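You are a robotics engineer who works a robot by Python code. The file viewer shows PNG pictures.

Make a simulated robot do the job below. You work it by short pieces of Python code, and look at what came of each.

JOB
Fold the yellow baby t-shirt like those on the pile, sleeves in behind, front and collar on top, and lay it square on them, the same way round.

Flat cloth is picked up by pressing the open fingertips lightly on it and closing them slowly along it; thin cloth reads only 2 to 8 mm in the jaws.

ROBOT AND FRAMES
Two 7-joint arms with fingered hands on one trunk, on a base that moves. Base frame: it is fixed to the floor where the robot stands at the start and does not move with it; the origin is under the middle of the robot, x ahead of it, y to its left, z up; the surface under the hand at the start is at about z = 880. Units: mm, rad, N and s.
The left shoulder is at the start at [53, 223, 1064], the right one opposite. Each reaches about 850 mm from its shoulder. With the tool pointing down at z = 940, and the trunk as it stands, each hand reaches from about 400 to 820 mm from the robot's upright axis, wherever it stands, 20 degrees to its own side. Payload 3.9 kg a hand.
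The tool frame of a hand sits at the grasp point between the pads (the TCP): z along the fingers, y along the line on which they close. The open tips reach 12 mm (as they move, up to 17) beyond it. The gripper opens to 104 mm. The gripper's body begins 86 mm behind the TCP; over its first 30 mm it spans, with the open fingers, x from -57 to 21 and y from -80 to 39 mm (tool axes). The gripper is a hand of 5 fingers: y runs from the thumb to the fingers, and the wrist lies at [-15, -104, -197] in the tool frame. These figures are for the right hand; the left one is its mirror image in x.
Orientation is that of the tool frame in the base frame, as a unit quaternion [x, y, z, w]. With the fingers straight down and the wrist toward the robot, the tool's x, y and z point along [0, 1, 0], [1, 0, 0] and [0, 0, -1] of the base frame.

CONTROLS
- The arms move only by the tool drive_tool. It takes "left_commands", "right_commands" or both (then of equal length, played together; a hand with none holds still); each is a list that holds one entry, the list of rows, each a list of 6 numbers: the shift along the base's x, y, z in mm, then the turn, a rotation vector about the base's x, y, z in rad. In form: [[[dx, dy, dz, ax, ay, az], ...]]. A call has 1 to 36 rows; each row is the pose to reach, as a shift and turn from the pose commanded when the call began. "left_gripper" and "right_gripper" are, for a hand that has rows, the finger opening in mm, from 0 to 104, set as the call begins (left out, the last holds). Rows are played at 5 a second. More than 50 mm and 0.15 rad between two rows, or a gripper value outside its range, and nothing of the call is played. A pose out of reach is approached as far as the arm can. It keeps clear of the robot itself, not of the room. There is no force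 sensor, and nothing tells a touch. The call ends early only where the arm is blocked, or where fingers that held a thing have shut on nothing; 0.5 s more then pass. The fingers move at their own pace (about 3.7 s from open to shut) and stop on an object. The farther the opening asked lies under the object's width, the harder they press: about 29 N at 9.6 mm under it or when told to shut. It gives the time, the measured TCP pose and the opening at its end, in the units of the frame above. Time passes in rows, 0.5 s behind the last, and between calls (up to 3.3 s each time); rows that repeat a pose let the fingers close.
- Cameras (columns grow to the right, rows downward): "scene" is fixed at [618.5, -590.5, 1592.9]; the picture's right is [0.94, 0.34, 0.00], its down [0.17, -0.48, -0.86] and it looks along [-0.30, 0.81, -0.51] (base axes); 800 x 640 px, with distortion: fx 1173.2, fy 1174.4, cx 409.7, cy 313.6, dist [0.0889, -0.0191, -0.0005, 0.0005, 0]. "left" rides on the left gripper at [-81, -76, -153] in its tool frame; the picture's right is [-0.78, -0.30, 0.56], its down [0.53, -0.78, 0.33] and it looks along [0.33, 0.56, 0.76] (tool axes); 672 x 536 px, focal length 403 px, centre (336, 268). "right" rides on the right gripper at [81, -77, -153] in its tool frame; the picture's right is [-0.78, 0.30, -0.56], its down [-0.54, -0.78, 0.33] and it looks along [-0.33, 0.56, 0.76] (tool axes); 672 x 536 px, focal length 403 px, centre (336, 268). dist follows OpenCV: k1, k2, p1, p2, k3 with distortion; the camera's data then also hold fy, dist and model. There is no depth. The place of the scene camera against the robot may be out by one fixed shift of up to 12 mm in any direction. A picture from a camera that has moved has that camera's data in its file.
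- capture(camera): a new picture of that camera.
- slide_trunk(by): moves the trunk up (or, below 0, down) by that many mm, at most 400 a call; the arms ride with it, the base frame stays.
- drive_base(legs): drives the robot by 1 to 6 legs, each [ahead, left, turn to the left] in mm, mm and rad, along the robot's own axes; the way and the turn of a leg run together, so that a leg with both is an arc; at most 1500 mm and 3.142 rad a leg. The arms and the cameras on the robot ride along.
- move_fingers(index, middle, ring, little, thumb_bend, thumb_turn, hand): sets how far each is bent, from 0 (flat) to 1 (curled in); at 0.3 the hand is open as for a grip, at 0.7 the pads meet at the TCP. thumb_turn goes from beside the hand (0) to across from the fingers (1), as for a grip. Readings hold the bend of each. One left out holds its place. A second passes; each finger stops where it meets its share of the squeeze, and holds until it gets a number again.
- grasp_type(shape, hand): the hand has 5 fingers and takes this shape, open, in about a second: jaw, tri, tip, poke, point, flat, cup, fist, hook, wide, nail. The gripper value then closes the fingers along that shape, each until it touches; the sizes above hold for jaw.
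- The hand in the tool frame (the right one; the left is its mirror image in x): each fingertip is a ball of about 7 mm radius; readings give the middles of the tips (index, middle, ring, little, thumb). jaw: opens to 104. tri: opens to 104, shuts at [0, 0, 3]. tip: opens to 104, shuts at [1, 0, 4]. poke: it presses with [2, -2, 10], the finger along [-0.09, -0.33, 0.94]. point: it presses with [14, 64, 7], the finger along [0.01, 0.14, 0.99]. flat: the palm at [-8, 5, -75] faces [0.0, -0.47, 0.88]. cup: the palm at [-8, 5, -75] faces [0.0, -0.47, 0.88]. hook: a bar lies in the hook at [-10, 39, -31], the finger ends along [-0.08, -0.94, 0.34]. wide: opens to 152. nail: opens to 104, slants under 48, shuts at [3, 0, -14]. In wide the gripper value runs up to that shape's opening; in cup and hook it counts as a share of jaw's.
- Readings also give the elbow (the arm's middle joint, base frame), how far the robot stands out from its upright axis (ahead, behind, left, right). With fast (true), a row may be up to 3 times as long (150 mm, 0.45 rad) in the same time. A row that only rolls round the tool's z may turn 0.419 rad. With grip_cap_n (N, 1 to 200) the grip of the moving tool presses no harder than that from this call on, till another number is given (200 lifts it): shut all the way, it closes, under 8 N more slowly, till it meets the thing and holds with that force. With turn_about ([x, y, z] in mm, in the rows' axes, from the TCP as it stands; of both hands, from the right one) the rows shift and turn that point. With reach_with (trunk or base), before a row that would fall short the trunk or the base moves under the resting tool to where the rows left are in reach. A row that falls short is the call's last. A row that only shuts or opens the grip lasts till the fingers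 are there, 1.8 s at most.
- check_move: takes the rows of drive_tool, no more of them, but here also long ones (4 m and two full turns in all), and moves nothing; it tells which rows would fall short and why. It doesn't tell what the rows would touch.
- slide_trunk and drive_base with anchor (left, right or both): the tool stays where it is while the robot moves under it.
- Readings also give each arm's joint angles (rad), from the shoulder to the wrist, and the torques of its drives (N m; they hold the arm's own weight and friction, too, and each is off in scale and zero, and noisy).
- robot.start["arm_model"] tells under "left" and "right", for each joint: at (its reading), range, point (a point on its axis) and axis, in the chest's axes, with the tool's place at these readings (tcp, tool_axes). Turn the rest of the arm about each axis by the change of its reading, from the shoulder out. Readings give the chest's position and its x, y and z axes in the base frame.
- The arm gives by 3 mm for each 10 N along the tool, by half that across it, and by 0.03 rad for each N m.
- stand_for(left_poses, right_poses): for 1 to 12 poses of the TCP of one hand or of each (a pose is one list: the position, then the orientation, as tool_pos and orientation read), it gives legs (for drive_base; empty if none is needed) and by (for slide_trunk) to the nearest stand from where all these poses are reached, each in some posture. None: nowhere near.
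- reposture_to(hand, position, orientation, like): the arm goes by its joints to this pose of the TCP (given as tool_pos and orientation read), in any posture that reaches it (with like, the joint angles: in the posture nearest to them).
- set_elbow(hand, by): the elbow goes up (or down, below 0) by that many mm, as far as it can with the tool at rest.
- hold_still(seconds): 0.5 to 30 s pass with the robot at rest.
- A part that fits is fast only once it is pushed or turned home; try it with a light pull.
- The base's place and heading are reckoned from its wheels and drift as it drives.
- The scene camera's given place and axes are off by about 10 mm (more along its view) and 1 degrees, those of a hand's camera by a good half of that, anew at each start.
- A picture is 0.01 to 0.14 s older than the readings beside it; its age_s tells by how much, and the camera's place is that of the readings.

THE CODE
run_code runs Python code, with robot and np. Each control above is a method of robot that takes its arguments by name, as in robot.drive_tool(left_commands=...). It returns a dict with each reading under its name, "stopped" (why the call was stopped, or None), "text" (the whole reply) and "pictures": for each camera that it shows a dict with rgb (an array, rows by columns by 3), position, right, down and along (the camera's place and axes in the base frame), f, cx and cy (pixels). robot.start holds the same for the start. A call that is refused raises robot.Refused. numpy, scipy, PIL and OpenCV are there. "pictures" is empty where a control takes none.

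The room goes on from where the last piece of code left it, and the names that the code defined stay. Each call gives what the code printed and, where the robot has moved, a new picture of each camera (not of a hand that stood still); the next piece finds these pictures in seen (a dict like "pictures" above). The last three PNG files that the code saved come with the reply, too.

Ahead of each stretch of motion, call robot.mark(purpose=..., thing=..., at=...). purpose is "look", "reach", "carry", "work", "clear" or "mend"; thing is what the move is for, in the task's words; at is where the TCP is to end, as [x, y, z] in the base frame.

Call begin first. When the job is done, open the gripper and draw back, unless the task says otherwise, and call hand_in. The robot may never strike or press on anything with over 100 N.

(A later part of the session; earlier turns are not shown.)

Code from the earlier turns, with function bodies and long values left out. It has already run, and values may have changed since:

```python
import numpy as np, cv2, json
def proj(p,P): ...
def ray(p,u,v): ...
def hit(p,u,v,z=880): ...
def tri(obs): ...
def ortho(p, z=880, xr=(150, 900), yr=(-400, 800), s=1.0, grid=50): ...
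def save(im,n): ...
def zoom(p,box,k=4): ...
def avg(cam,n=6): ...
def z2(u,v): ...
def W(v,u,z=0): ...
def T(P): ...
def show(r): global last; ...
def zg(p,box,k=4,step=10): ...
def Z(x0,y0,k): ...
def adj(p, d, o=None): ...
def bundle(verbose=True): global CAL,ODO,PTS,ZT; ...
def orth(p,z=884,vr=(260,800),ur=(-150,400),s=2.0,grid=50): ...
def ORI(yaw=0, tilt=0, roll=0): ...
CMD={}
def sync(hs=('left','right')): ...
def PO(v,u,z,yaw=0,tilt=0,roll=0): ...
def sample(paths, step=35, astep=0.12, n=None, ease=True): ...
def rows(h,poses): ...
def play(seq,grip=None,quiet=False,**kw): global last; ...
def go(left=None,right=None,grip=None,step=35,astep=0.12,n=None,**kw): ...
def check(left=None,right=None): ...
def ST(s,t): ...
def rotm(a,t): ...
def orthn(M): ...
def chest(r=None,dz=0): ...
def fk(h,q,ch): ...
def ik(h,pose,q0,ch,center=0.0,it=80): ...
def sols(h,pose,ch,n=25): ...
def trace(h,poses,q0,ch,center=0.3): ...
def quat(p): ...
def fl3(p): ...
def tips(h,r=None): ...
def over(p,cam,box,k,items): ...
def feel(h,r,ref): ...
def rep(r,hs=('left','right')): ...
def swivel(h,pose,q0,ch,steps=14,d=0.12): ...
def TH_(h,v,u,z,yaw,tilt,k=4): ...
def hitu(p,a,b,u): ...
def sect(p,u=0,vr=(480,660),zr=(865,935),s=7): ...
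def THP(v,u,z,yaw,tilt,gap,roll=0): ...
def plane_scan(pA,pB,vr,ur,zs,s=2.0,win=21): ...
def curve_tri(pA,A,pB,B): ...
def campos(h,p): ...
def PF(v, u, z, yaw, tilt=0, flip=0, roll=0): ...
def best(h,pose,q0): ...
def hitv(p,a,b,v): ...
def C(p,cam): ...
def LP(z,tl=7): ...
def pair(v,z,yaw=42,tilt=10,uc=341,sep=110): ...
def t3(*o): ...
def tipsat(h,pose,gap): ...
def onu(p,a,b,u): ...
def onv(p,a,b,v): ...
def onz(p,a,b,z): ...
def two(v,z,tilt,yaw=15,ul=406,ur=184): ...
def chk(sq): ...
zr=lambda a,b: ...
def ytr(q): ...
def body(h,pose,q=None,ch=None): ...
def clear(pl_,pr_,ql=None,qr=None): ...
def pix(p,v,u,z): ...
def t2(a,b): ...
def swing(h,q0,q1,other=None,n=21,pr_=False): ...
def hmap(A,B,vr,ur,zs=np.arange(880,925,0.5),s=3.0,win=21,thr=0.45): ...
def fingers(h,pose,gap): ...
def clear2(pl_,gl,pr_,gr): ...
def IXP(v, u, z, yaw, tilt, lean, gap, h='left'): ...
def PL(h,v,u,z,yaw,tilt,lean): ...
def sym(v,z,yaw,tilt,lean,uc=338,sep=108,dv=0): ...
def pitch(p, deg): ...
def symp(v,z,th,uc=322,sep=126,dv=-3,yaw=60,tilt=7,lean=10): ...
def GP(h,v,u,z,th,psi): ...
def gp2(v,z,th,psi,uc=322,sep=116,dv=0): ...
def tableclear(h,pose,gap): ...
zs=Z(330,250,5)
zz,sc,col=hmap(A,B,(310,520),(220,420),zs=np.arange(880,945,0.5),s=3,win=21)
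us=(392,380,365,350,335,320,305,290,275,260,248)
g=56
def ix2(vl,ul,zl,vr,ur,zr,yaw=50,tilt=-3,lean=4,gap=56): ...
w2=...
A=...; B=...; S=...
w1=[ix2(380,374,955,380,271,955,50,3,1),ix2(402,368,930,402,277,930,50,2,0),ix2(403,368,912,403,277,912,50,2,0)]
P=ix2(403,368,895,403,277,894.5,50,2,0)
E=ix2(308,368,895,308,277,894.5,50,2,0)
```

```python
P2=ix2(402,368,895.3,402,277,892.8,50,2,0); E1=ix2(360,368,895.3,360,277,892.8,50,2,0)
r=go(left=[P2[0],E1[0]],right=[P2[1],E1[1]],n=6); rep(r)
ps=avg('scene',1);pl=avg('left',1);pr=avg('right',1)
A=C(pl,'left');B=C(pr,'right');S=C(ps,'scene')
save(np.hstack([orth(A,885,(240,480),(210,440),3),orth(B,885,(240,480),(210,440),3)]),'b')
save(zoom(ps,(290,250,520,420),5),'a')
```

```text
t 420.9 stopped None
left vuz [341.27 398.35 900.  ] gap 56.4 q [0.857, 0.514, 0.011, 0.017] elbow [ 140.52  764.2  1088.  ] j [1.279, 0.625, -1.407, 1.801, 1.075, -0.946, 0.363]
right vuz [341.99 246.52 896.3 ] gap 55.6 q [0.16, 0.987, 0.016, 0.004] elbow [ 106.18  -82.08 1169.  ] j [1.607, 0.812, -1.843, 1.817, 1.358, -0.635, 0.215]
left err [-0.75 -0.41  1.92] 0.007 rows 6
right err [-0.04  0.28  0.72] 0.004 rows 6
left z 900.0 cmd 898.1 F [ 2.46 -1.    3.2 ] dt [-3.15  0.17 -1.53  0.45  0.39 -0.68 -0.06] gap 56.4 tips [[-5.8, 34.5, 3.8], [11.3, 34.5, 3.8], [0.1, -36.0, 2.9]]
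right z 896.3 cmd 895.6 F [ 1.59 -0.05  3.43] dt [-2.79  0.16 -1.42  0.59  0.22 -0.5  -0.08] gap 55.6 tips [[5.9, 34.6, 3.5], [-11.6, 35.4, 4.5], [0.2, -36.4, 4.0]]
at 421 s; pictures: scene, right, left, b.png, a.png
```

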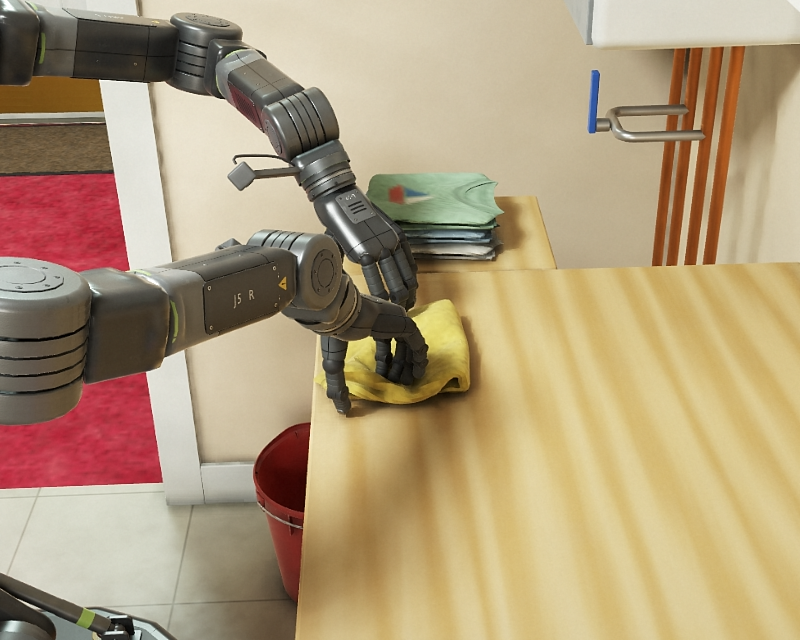

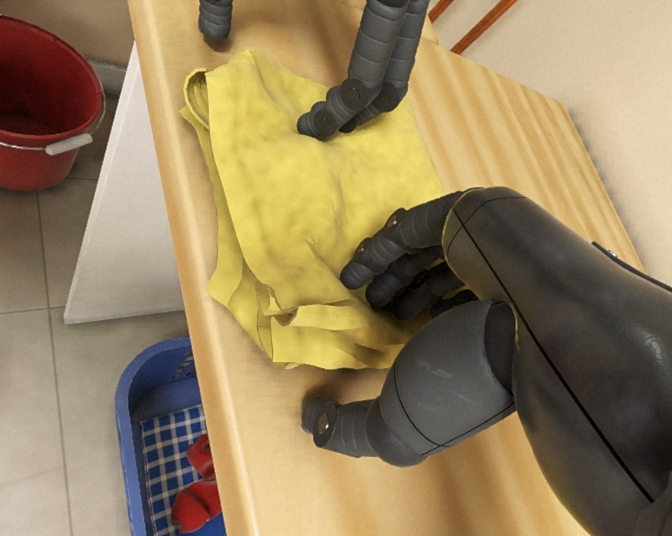

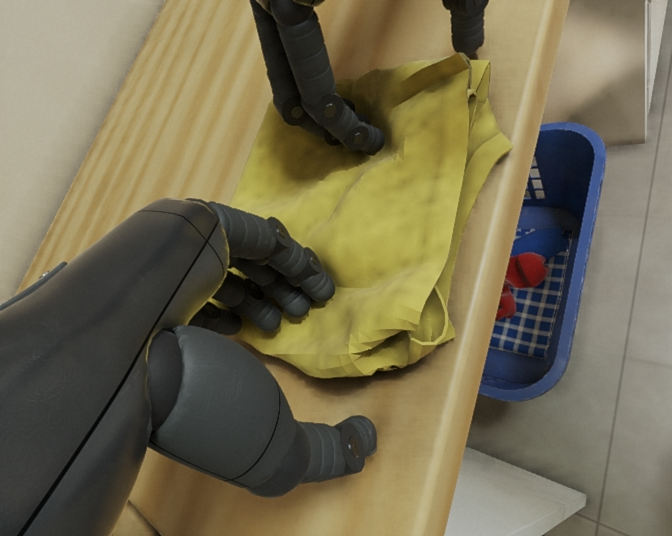

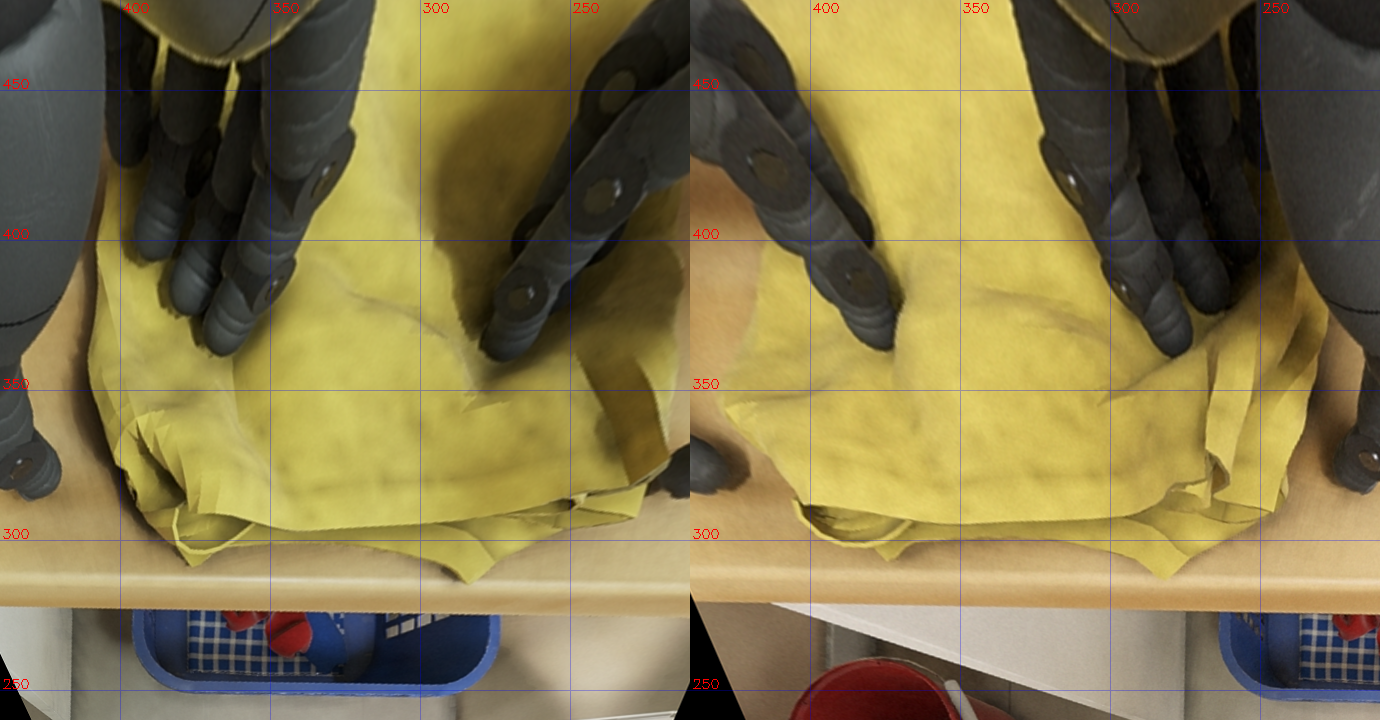

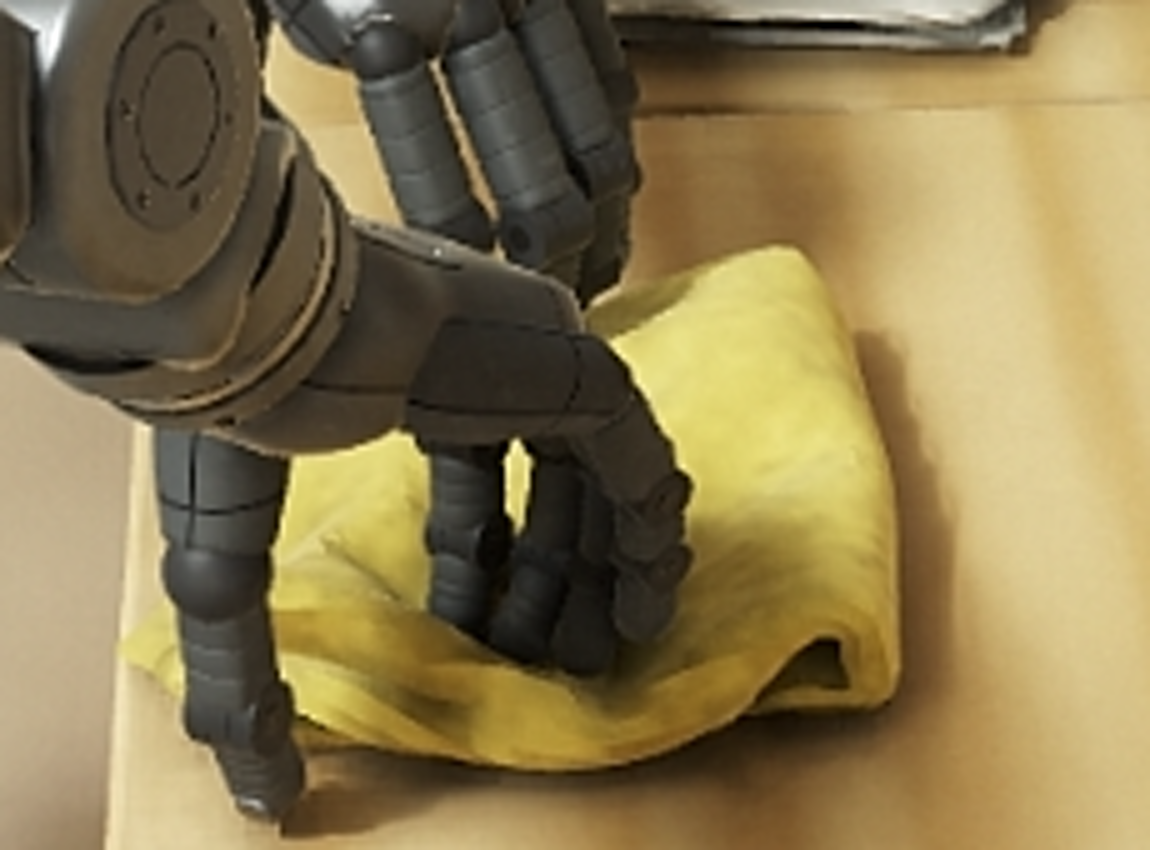

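```python
E2=ix2(303,368,895.3,303,277,892.8,50,2,0)
r=go(left=[E2[0]],right=[E2[1]],n=6,quiet=True); rep(r)
w=[ix2(303,369,930,303,276,930,50,2,0),pair(255,975,42,18,uc=322,sep=160)]
if chk({'left':[x[0] for x in w],'right':[x[1] for x in w]}):
    robot.mark(purpose='reach',thing="folded t-shirt's open end",at=fl3(W(270,265,886)))
    r=go(left=[x[0] for x in w],right=[x[1] for x in w],grip={'left':90,'right':90},step=22)
    ps=avg('scene',2);pl=avg('left',2);pr=avg('right',2)
    A=C(pl,'left');B=C(pr,'right');S=C(ps,'scene')
    save(np.hstack([orth(A,895,(200,440),(210,440),3),orth(B,895,(200,440),(210,440),3)]),'b')
    save(zoom(ps,(240,260,470,430),5),'a')
```

```text
left z 900.1 cmd 898.1 F [ 1.28 -0.46  5.74] dt [-4.9   0.97 -2.16  0.57  0.3  -0.7  -0.06] gap 56.2 tips [[-5.8, 34.5, 3.8], [11.3, 34.5, 3.8], [0.1, -36.0, 2.9]]
right z 896.3 cmd 895.6 F [-0.12 -1.45  6.51] dt [-4.43 -0.05 -1.69  1.2  -0.04 -0.44  0.  ] gap 55.1 tips [[5.9, 34.6, 3.5], [-11.8, 35.3, 4.0], [0.2, -36.4, 4.0]]
t 424.6 stopped None
left vuz [252.91 401.33 975.3 ] gap 91.0 q [0.811, 0.563, 0.09, 0.129] elbow [  95.67  816.49 1083.  ] j [1.19, 0.826, -1.299, 2.349, 0.644, -1.044, 0.88]
right vuz [254.18 242.5  975.2 ] gap 89.6 q [0.222, 0.962, 0.152, 0.035] elbow [  16.64 -147.51 1167.  ] j [1.581, 1.152, -1.724, 2.353, 0.791, -0.649, 0.815]
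left err [-2.09 -0.67  0.3 ] 0.003 rows 6
right err [-0.82  0.5   0.2 ] 0.006 rows 6
at 425 s; pictures: scene, right, left, b.png, a.png
```

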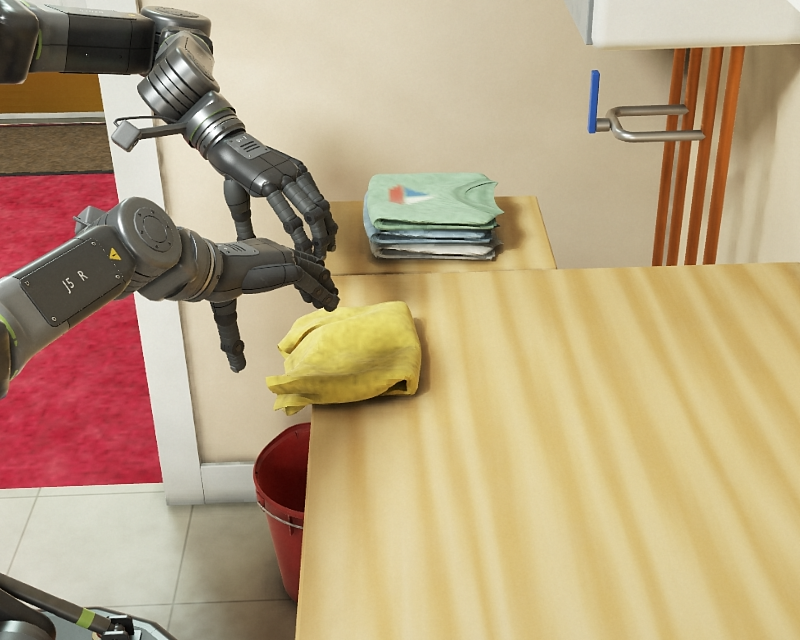

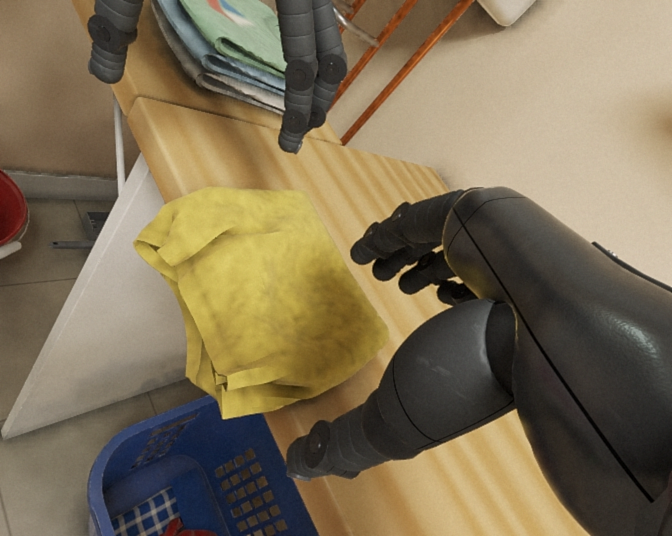

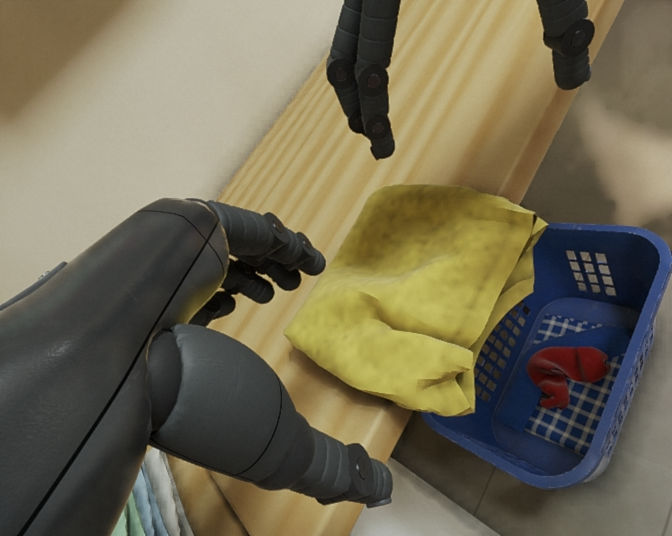

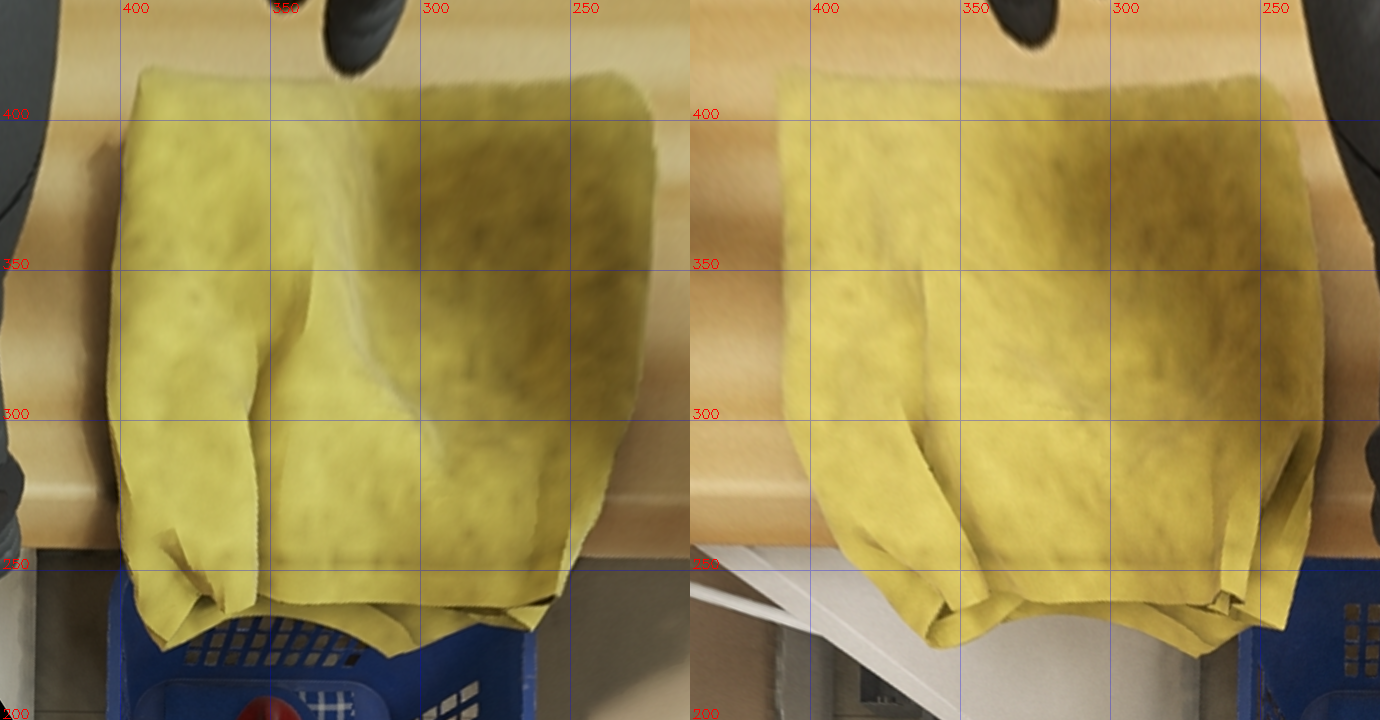

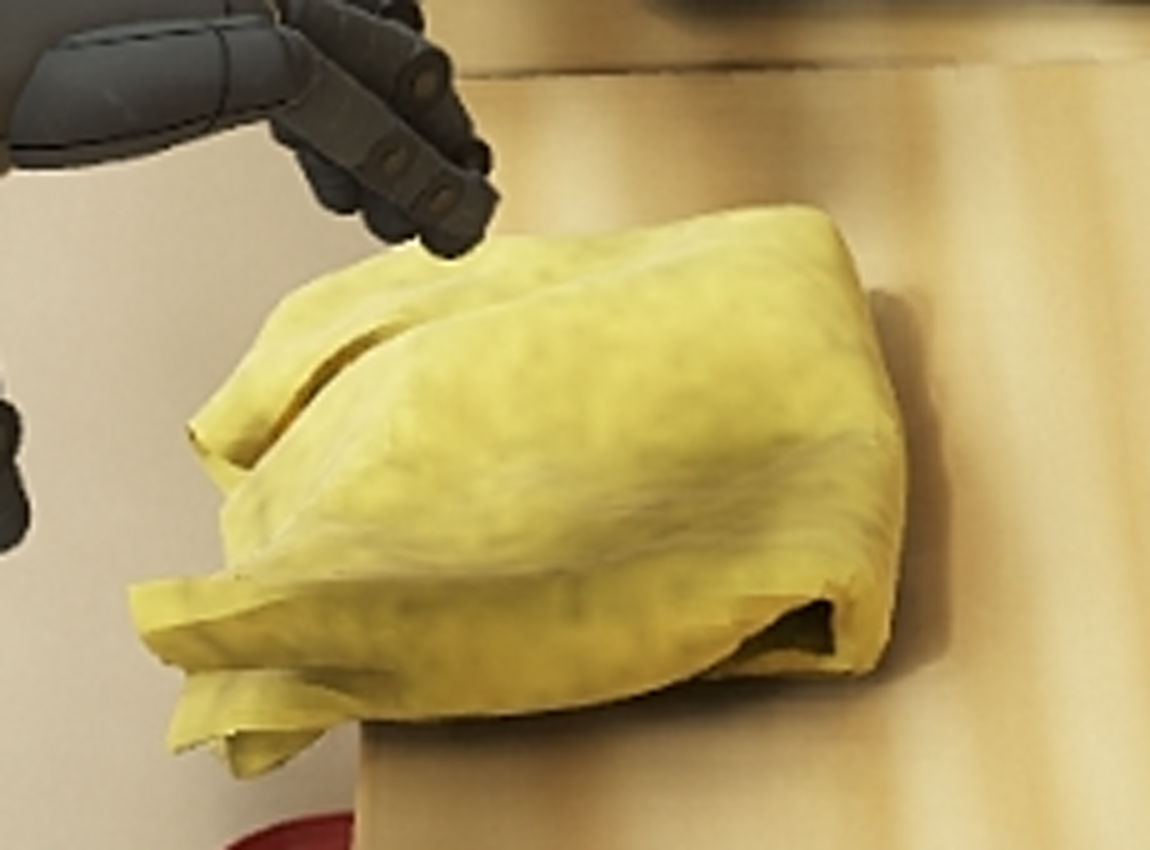

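```python
A=avg('left');B=avg('right');S=avg('scene')
save(cv2.resize(A['rgb'],None,fx=1.6,fy=1.6,interpolation=cv2.INTER_CUBIC),'a');save(cv2.resize(B['rgb'],None,fx=1.6,fy=1.6,interpolation=cv2.INTER_CUBIC),'b');save(cv2.resize(S['rgb'],None,fx=1.6,fy=1.6,interpolation=cv2.INTER_CUBIC),'s')
for n,p,c in(('A',A,'left'),('B',B,'right'),('S',S,'scene')): print(n,T(C(p,c)['position']),T(C(p,c)['along']))
print(last.keys())
```

```text
A [ 109.33  415.93 1097.4 ] [ 0.79 -0.26 -0.55]
B [ 105.59  221.11 1097.91] [ 0.79  0.27 -0.56]
S [ 353.54 -779.37 1591.96] [ 0.03  0.86 -0.51]
dict_keys(['stopped', 'text', 'time_s', 'left_tool_pos', 'left_orientation', 'left_finger_gap', 'left_shape', 'left_bend', 'left_fingertips', 'left_joint angles', 'left_joint torques', 'left_elbow', 'right_tool_pos', 'right_orientation', 'right_finger_gap', 'right_shape', 'right_bend', 'right_fingertips', 'right_joint angles', 'right_joint torques', 'right_elbow', "left joints allow a turn about the tool's z of", "right joints allow a turn about the tool's z of", 'trunk travel left (down, up)', 'robot x, y, heading', 'stands out', 'chest position', 'chest axes', 'pictures'])
at 425 s; pictures: a.png, b.png, s.png
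```

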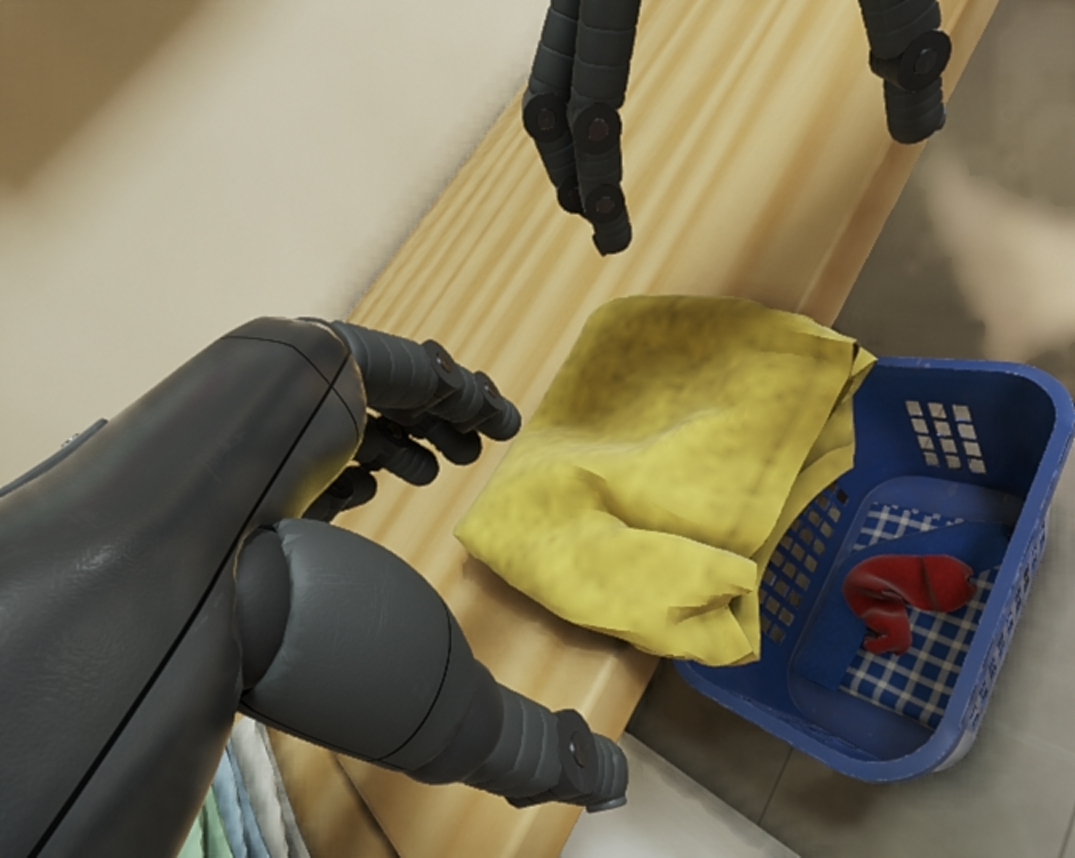

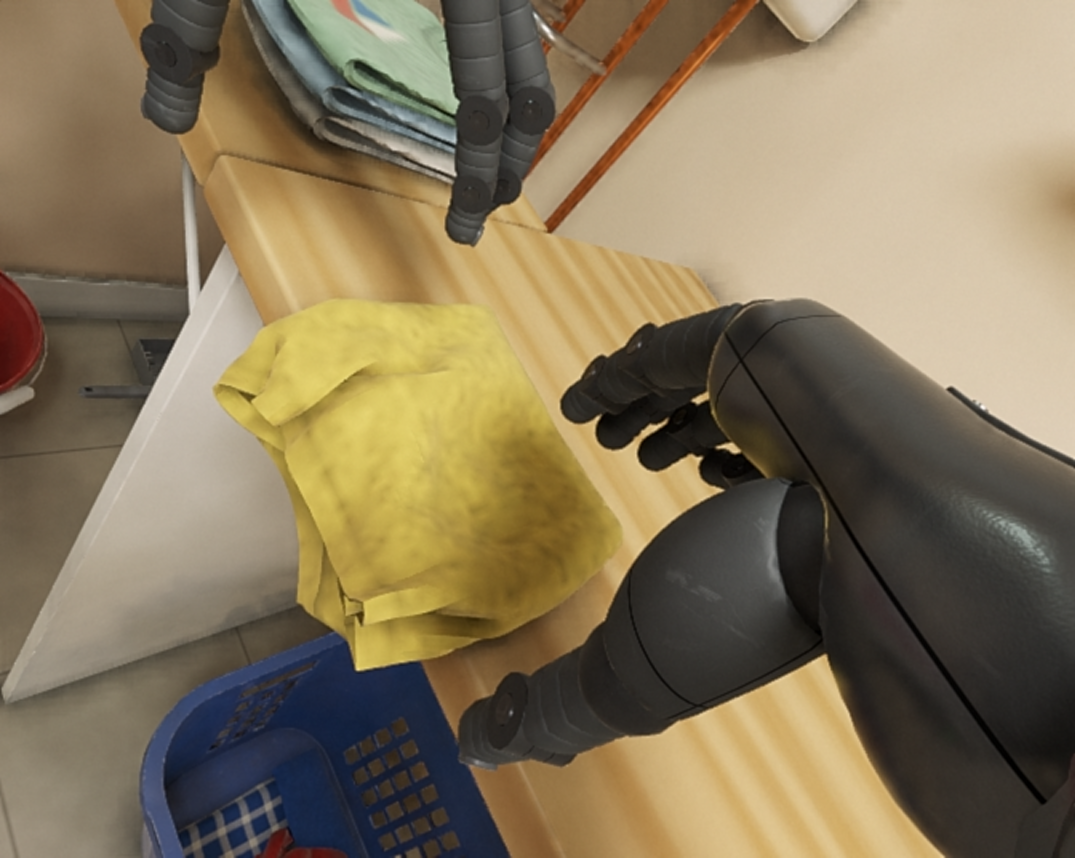

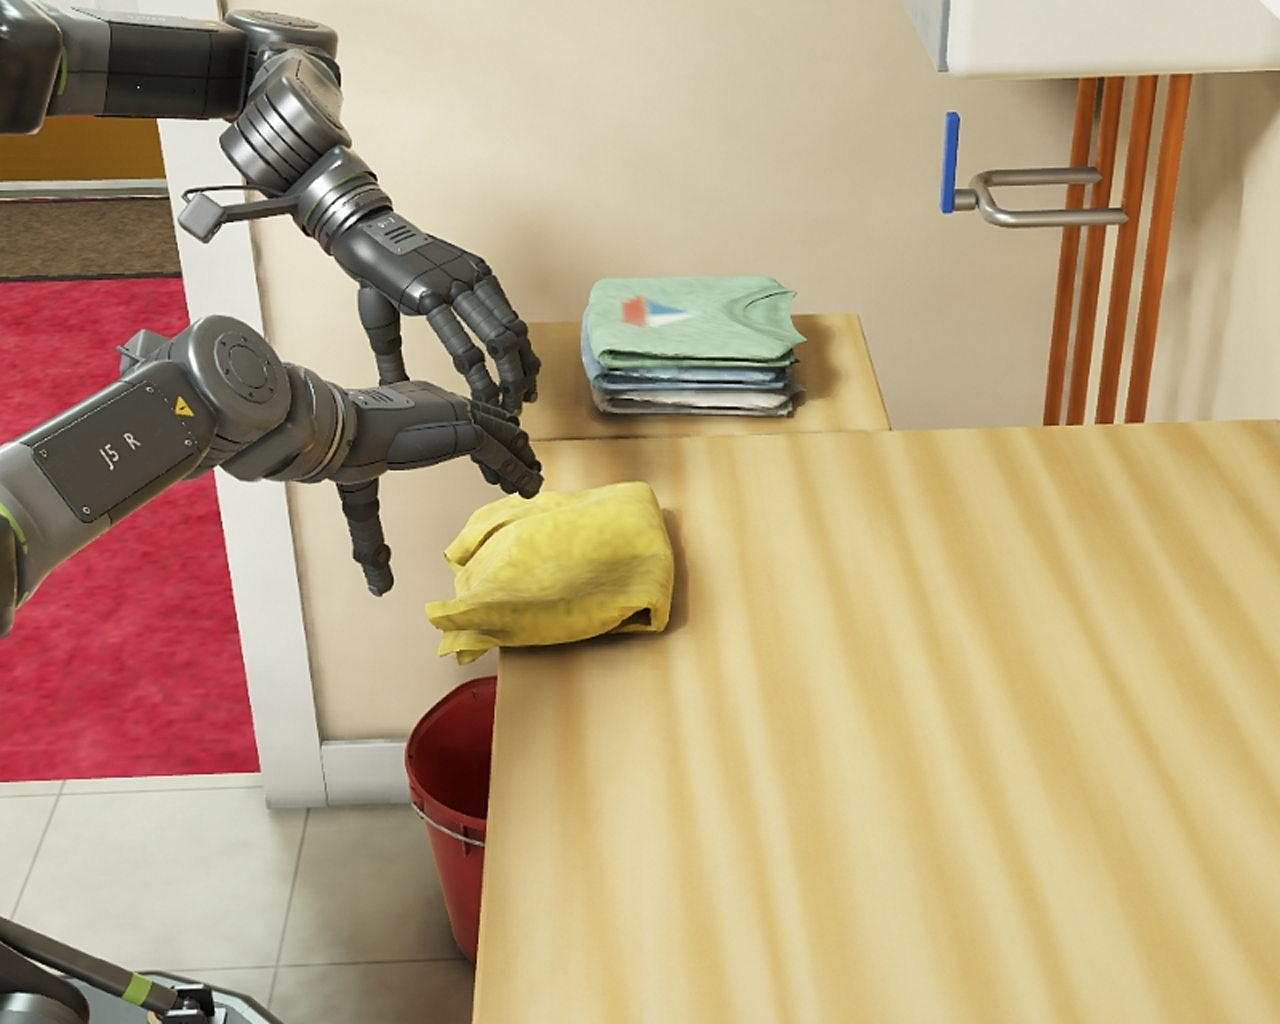

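```python
save(zoom(A,(380,160,600,440),4),'a');save(zoom(B,(110,170,330,450),4),'b');save(zoom(S,(245,285,445,435),5),'s')
```

```text
at 425 s; pictures: a.png, b.png, s.png
```

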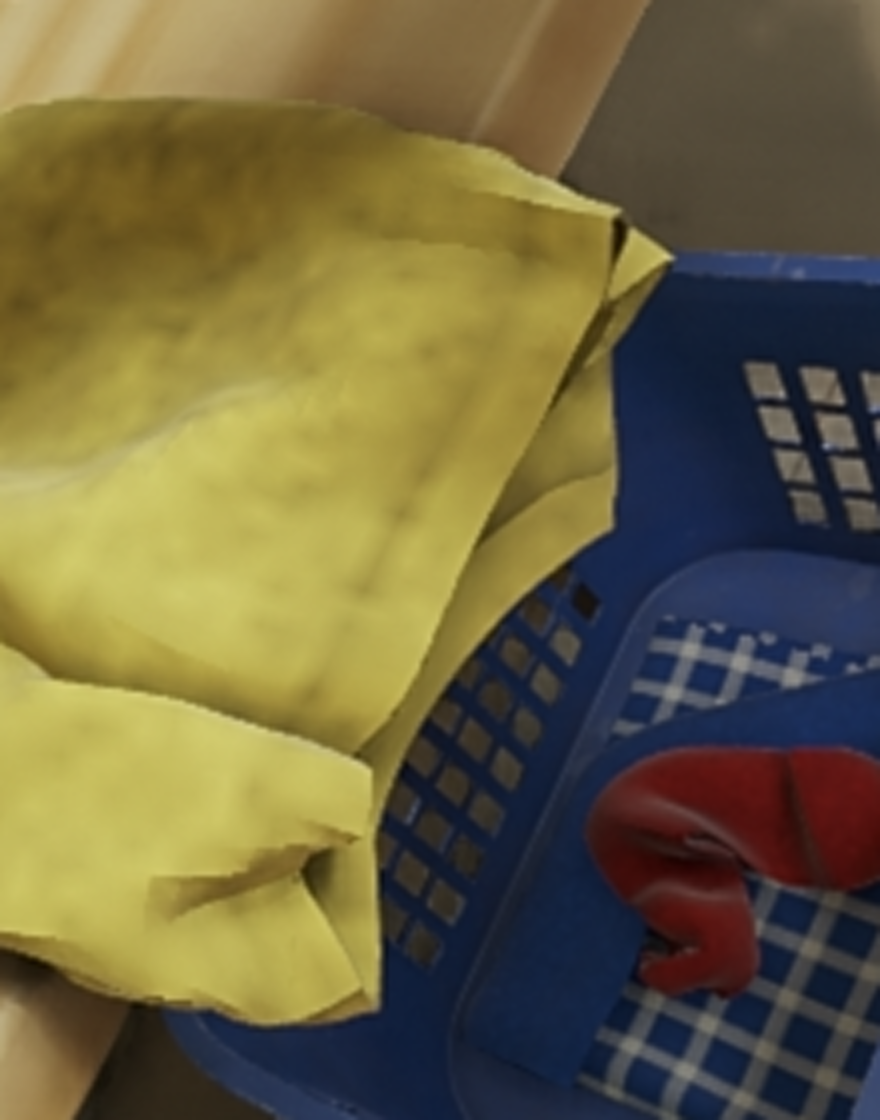

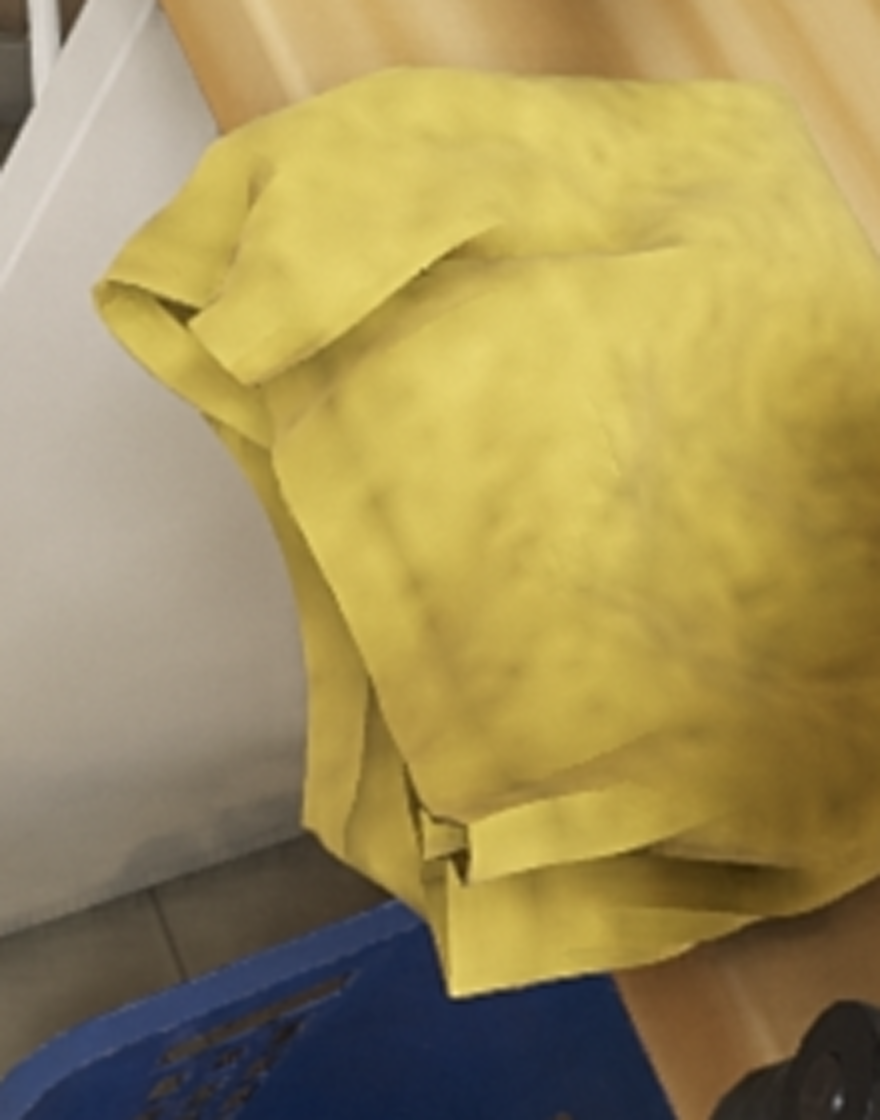

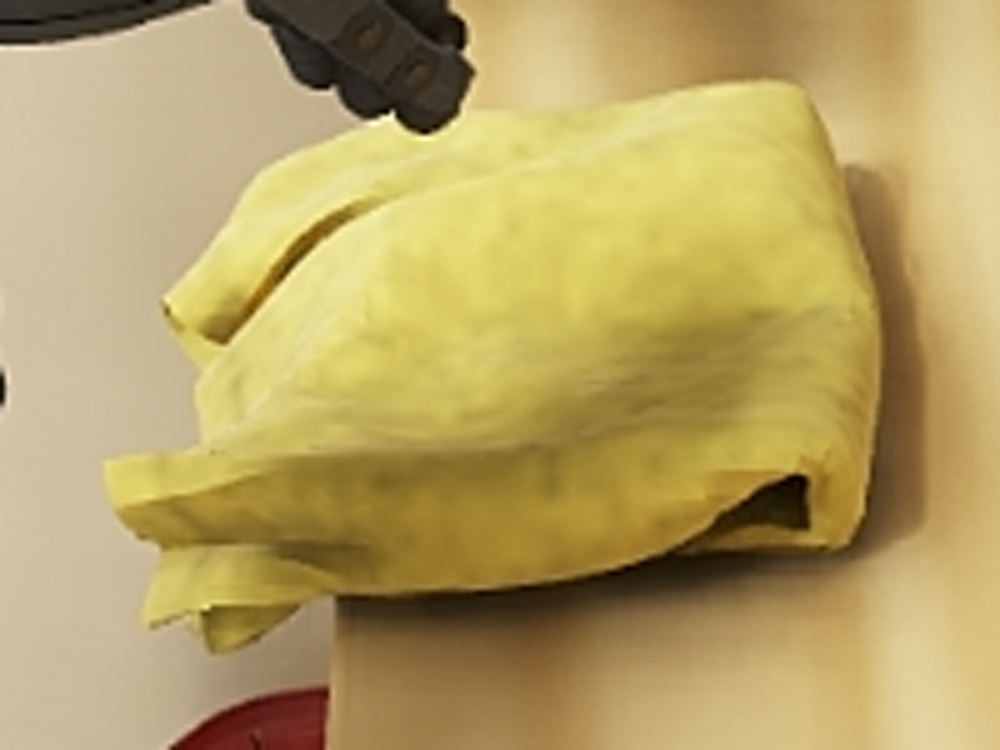

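```python
za=Z(380,160,4);zb=Z(110,170,4);zs=Z(245,285,5)
a_,b_,s_=C(A,'left'),C(B,'right'),C(S,'scene')
print('R collar pt');t3((a_,*za(614,526)),(b_,*zb(304,826)))
t3((a_,*za(614,526)),(b_,*zb(304,826)),(s_,*zs(215,652)))
print('R corner low');t3((a_,*za(674,260)),(b_,*zb(452,996)),(s_,*zs(143,627)))
print('R hem up');t3((a_,*za(614,220)),(b_,*zb(470,825)),(s_,*zs(105,462)))
print('L corner');t3((a_,*za(378,1008)),(b_,*zb(94,292)))
print('L pleat a');t3((a_,*za(372,768)),(b_,*zb(245,385)))
print('L pleat b');t3((a_,*za(360,838)),(b_,*zb(190,322)),(s_,*zs(163,300)))
print('fold corners');t3((b_,*Z(0,0,1.6)(622,535)),(s_,*zs(848,545)))
for p in [(340,590),(500,588),(600,570),(700,530)]: print(onu(s_,*zs(*p),240))
for p in [(0,945),(60,965),(130,1000),(260,1022)]: print([onz(a_,*za(*p),z) for z in (870,890)])
for p in [(220,140),(400,68),(600,78),(780,92)]: print([onz(b_,*zb(*p),z) for z in (880,905)])
for p in [(620,968),(780,915),(879,875)]: print([onz(b_,*zb(*p),z) for z in (880,900)])
zz,sc,col=hmap(a_,b_,(220,430),(210,440),zs=np.arange(850,935,0.5),s=3.0)
save(col,'h')
for v in range(250,410,15): print(v,[int(zz[int((430-v)*3),int((440-u)*3)]) if sc[int((430-v)*3),int((440-u)*3)]>0.45 else 0 for u in range(410,225,-15)])
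```

```text
R collar pt
[249.4 283.6 844. ] [array([-0.7, -0.3]), array([-0.7,  0.3])]
[252.4 283.  839.7] [array([-2.4,  1.5]), array([1. , 2.2]), array([-1.3, -0.3])]
R corner low
[243.1 245.3 872.8] [array([-0.2, -1.4]), array([-1.8, -0.6]), array([0.5, 0.3])]
R hem up
[236.5 261.7 904.2] [array([-0.7, -1.5]), array([-2.4, -0.2]), array([0.5, 0.2])]
L corner
[242.1 381.  863.2] [array([-1.6, -0.9]), array([-1.5,  0.5])]
L pleat a
[250.8 349.9 878.3] [array([-2., -1.]), array([-1.9,  0.7])]
L pleat b
[243.1 361.2 882.9] [array([ 1. , -1.7]), array([-3. , -0.3]), array([ 1.5, -0.5])]
fold corners
[395.2 240.7 898. ] [array([-4. ,  7.2]), array([ 2.8, -6.1])]
[285.  240.  884.4]
[318.6 240.  883.3]
[339.8 240.  886.9]
[361.1 240.  896.1]
[array([305.4, 399.7, 870. ]), array([288.1, 401.2, 890. ])]
[array([291.7, 397.9, 870. ]), array([275.7, 399.5, 890. ])]
[array([276. , 397.7, 870. ]), array([261.3, 399.3, 890. ])]
[array([253.3, 391.5, 870. ]), array([240.6, 393.7, 890. ])]
[array([268.1, 402. , 880. ]), array([249.5, 381.2, 905. ])]
[array([316.9, 422.4, 880. ]), array([292.6, 399.3, 905. ])]
[array([373.3, 422.9, 880. ]), array([342.6, 399.8, 905. ])]
[array([437.1, 421.8, 880. ]), array([399. , 398.8, 905. ])]
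[array([267.7, 236.3, 880. ]), array([252.8, 234.9, 900. ])]
[array([302. , 231.8, 880. ]), array([284. , 230.8, 900. ])]
[array([327.9, 229.6, 880. ]), array([307.5, 228.8, 900. ])]
250 [0, 0, 872, 860, 933, 931, 885, 890, 896, 851, 858, 853, 897]
265 [910, 884, 894, 894, 887, 864, 882, 881, 858, 899, 923, 905, 882]
280 [892, 932, 898, 902, 899, 923, 864, 900, 899, 902, 904, 901, 888]
295 [875, 918, 903, 906, 934, 912, 907, 866, 868, 883, 927, 876, 861]
310 [899, 903, 906, 904, 917, 896, 920, 897, 896, 896, 924, 908, 882]
325 [900, 932, 906, 876, 919, 855, 899, 898, 899, 896, 933, 908, 867]
340 [901, 921, 907, 911, 919, 918, 899, 896, 899, 922, 904, 866, 928]
355 [933, 859, 912, 917, 919, 904, 901, 896, 901, 905, 909, 912, 916]
370 [923, 934, 934, 918, 916, 906, 889, 860, 904, 908, 911, 928, 891]
385 [915, 926, 925, 915, 914, 850, 899, 902, 906, 908, 910, 851, 851]
400 [905, 916, 908, 905, 907, 895, 866, 903, 906, 905, 907, 909, 851]
at 425 s; pictures: h.png
```

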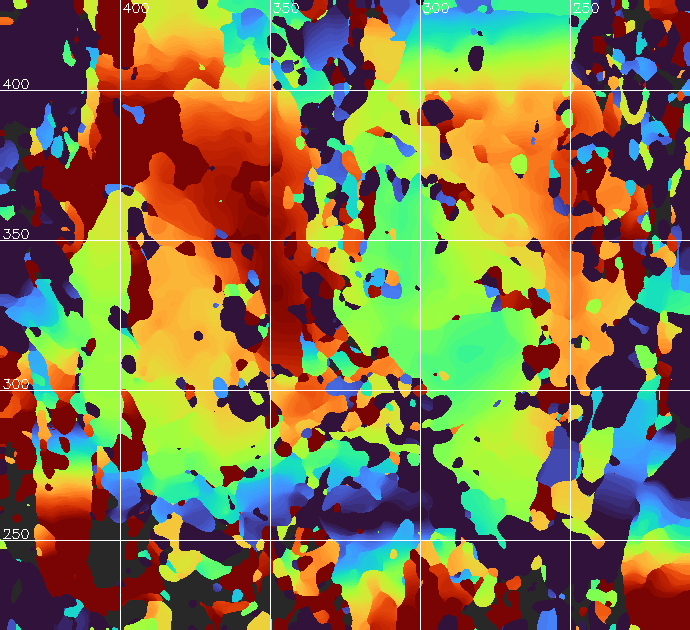

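```python
def GT(h,v,u,z,th,psi,gap):
    R_=GP(h,0,0,0,th,psi)[1]; return (W(v,u,z)-R_.apply([0,-(gap/2+8),3.0]),R_)
def gt2(v,z,th,psi,gap,uc=324,sep=112): return GT('left',v,uc+sep/2,z,th,psi,gap),GT('right',v,uc-sep/2,z,th,psi,gap)
pre=gt2(218,826,62,30,104,sep=140); inn=gt2(270,824,62,30,104)
for nm,p in(('pre',pre),('in',inn)):
    print(nm,T(p[0][0]),T(p[1][0]),clear2(p[0],104,p[1],104),tableclear('left',p[0],104)); print(np.array([T(x) for x in tipsat('right',p[1],104)]).round(0))
mid=gp2(222,935,42,28,uc=323,sep=155)
sq=sample({'left':[mid[0],pre[0]],'right':[mid[1],pre[1]]},step=30,astep=0.11)
print(len(sq['left']),chk(sq))
for l,r_ in zip(sq['left'],sq['right']): print(T(r_[0]).round(0),clear2(l,104,r_,104),np.array([T(x) for x in tipsat('right',r_,104)])[[0,2,4]].round(0).tolist())
sq2=sample({'left':[mid[0],pre[0],inn[0],gp2(272,886,62,30,324,112)[0]],'right':[mid[1],pre[1],inn[1],gp2(272,886,62,30,324,112)[1]]},step=30,astep=0.11)
print(chk(sq2))
for h,p in zip(('left','right'),inn):
    pts,qq,e,m=body(h,p); print(h,np.round(qq,2),e,m,[T(c).round(0).tolist() for c,r_ in pts[-7:]])
```

```text
pre [243.87 395.5  880.2 ] [243.87 252.5  880.2 ] (104, 70, 70) 38.8
[[272. 260. 932.]
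 [279. 245. 928.]
 [284. 229. 927.]
 [282. 210. 930.]
 [218. 254. 826.]]
in [295.87 381.5  878.2 ] [295.87 266.5  878.2 ] (76, 70, 70) 21.0
[[324. 274. 930.]
 [331. 259. 926.]
 [336. 243. 925.]
 [334. 224. 928.]
 [270. 268. 824.]]
right hand would fall short: row 5, 6 (row 5: joint 4 at its end (1 is at the shoulder); short by 7.0 mm and 0.105 rad; another posture of the arm reaches the last pose; with reach_with the robot looks for a place from which the rows are in reach)
left fingertips at the last pose, as now bent (base frame): [[105.0, 459.0, 927.0], [106.0, 476.0, 923.0], [105.0, 493.0, 921.0], [91.0, 509.0, 920.0], [59.0, 447.0, 833.0]]
right fingertips at the last pose, as now bent (base frame): [[153.0, 340.0, 926.0], [165.0, 329.0, 922.0], [176.0, 316.0, 919.0], [177.0, 295.0, 920.0], [111.0, 317.0, 832.0]]
12 False
[250. 242. 975.] (60, 11, 11) [[289.0, 283.0, 991.0], [310.0, 258.0, 995.0], [207.0, 207.0, 951.0]]
[241. 243. 973.] (68, 11, 11) [[282.0, 280.0, 994.0], [302.0, 253.0, 996.0], [197.0, 212.0, 946.0]]
[234. 244. 969.] (77, 11, 11) [[277.0, 276.0, 994.0], [295.0, 248.0, 995.0], [189.0, 218.0, 939.0]]
[229. 244. 964.] (86, 11, 11) [[273.0, 272.0, 993.0], [289.0, 243.0, 992.0], [184.0, 223.0, 931.0]]
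[226. 245. 958.] (95, 11, 11) [[270.0, 268.0, 990.0], [284.0, 238.0, 987.0], [180.0, 229.0, 922.0]]
[223. 245. 951.] (105, 11, 11) [[268.0, 263.0, 986.0], [281.0, 233.0, 981.0], [179.0, 235.0, 912.0]]
[222. 245. 943.] (114, 70, 70) [[267.0, 258.0, 980.0], [278.0, 227.0, 974.0], [178.0, 241.0, 903.0]]
[222. 245. 935.] (104, 70, 70) [[266.0, 253.0, 974.0], [275.0, 222.0, 966.0], [179.0, 247.0, 893.0]]
[224. 246. 924.] (106, 70, 70) [[265.0, 254.0, 967.0], [274.0, 223.0, 960.0], [186.0, 248.0, 878.0]]
[231. 249. 908.] (106, 70, 70) [[266.0, 256.0, 955.0], [277.0, 225.0, 948.0], [197.0, 250.0, 858.0]]
[239. 251. 890.] (104, 70, 70) [[270.0, 258.0, 940.0], [281.0, 228.0, 934.0], [211.0, 253.0, 837.0]]
[244. 252. 880.] (104, 70, 70) [[272.0, 260.0, 932.0], [284.0, 229.0, 927.0], [218.0, 254.0, 826.0]]
right hand would fall short: row 5 (row 5: joint 4 at its end (1 is at the shoulder); short by 7.0 mm and 0.087 rad; another posture of the arm reaches the last pose; with reach_with the robot looks for a place from which the rows are in reach)
left fingertips at the last pose, as now bent (base frame): [[136.0, 455.0, 932.0], [138.0, 472.0, 928.0], [136.0, 489.0, 927.0], [122.0, 505.0, 926.0], [90.0, 443.0, 839.0]]
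right fingertips at the last pose, as now bent (base frame): [[173.0, 365.0, 932.0], [186.0, 354.0, 928.0], [196.0, 341.0, 925.0], [197.0, 320.0, 926.0], [131.0, 342.0, 838.0]]
False
left [ 0.15  0.51 -0.91  1.91 -1.58 -0.58  2.17] 4.25976224062146e-13 0.6056750791076182 [[107.0, 388.0, 891.0], [100.0, 430.0, 880.0], [67.0, 542.0, 867.0], [31.0, 590.0, 872.0], [-5.0, 639.0, 876.0], [-41.0, 687.0, 881.0], [-77.0, 736.0, 885.0]]
right [ 0.3   0.82 -1.09  1.94 -1.58 -0.73  2.44] 3.7572330563548703e-13 0.5621436684590284 [[107.0, 260.0, 891.0], [100.0, 218.0, 880.0], [70.0, 107.0, 880.0], [37.0, 59.0, 897.0], [4.0, 11.0, 914.0], [-29.0, -37.0, 931.0], [-62.0, -85.0, 948.0]]
at 425 s; pictures: scene
```

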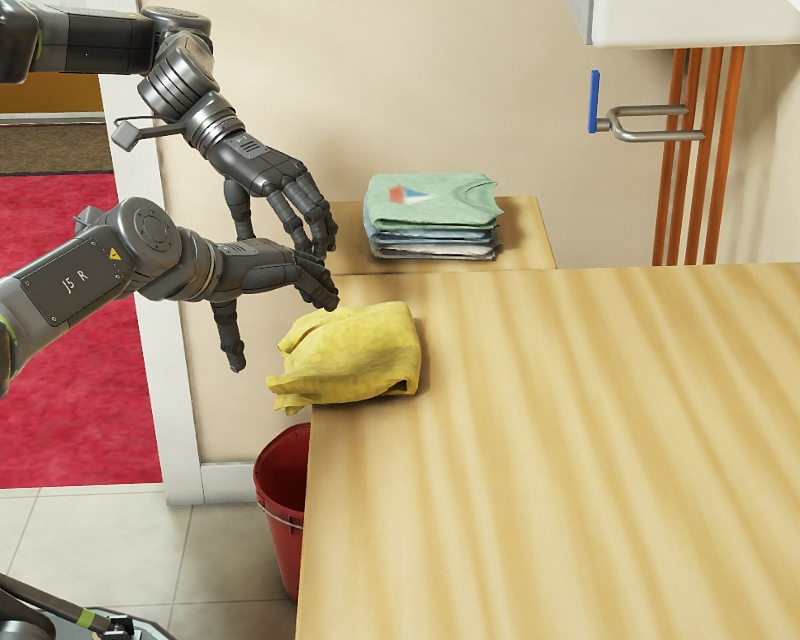

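```python
pre=gt2(222,826,62,30,104,sep=136)
for mv,mz,mt in((250,935,40),(256,930,42),(248,925,40)):
    mid=gp2(mv,mz,mt,26,uc=323,sep=150)
    sq=sample({'left':[mid[0],pre[0]],'right':[mid[1],pre[1]]},step=30,astep=0.11)
    ok=chk(sq); print(mv,mz,mt,len(sq['left']),ok)
    if ok:
        for l,r_ in zip(sq['left'],sq['right']): print(T(r_[0]).round(0),clear2(l,104,r_,104)[0],np.array([T(x) for x in tipsat('right',r_,104)])[[0,2,4]].round(0).tolist())
        break
print(last['right_joint angles'],last['left_joint angles'])
```

```text
250 935 40 12 True
[255. 242. 975.] 60 [[294.0, 283.0, 991.0], [315.0, 258.0, 995.0], [212.0, 207.0, 951.0]]
[254. 243. 973.] 68 [[296.0, 280.0, 993.0], [315.0, 252.0, 995.0], [210.0, 212.0, 946.0]]
[253. 243. 969.] 77 [[297.0, 276.0, 993.0], [314.0, 247.0, 994.0], [208.0, 218.0, 938.0]]
[253. 244. 963.] 86 [[297.0, 272.0, 991.0], [313.0, 242.0, 990.0], [207.0, 224.0, 930.0]]
[252. 245. 957.] 96 [[298.0, 267.0, 987.0], [311.0, 237.0, 985.0], [206.0, 231.0, 921.0]]
[251. 246. 949.] 105 [[297.0, 263.0, 982.0], [308.0, 232.0, 978.0], [205.0, 237.0, 911.0]]
[250. 247. 941.] 96 [[297.0, 258.0, 977.0], [306.0, 227.0, 970.0], [205.0, 244.0, 901.0]]
[250. 248. 932.] 88 [[294.0, 256.0, 971.0], [303.0, 224.0, 963.0], [207.0, 250.0, 890.0]]
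[249. 250. 921.] 92 [[290.0, 257.0, 964.0], [299.0, 226.0, 957.0], [211.0, 251.0, 875.0]]
[249. 252. 906.] 96 [[284.0, 259.0, 953.0], [295.0, 228.0, 946.0], [215.0, 253.0, 856.0]]
[248. 253. 889.] 98 [[279.0, 261.0, 939.0], [290.0, 230.0, 934.0], [220.0, 255.0, 836.0]]
[248. 254. 880.] 100 [[276.0, 262.0, 932.0], [288.0, 231.0, 927.0], [222.0, 256.0, 826.0]]
[1.581, 1.152, -1.724, 2.353, 0.791, -0.649, 0.815] [1.19, 0.826, -1.299, 2.349, 0.644, -1.044, 0.88]
at 425 s; pictures: scene
```

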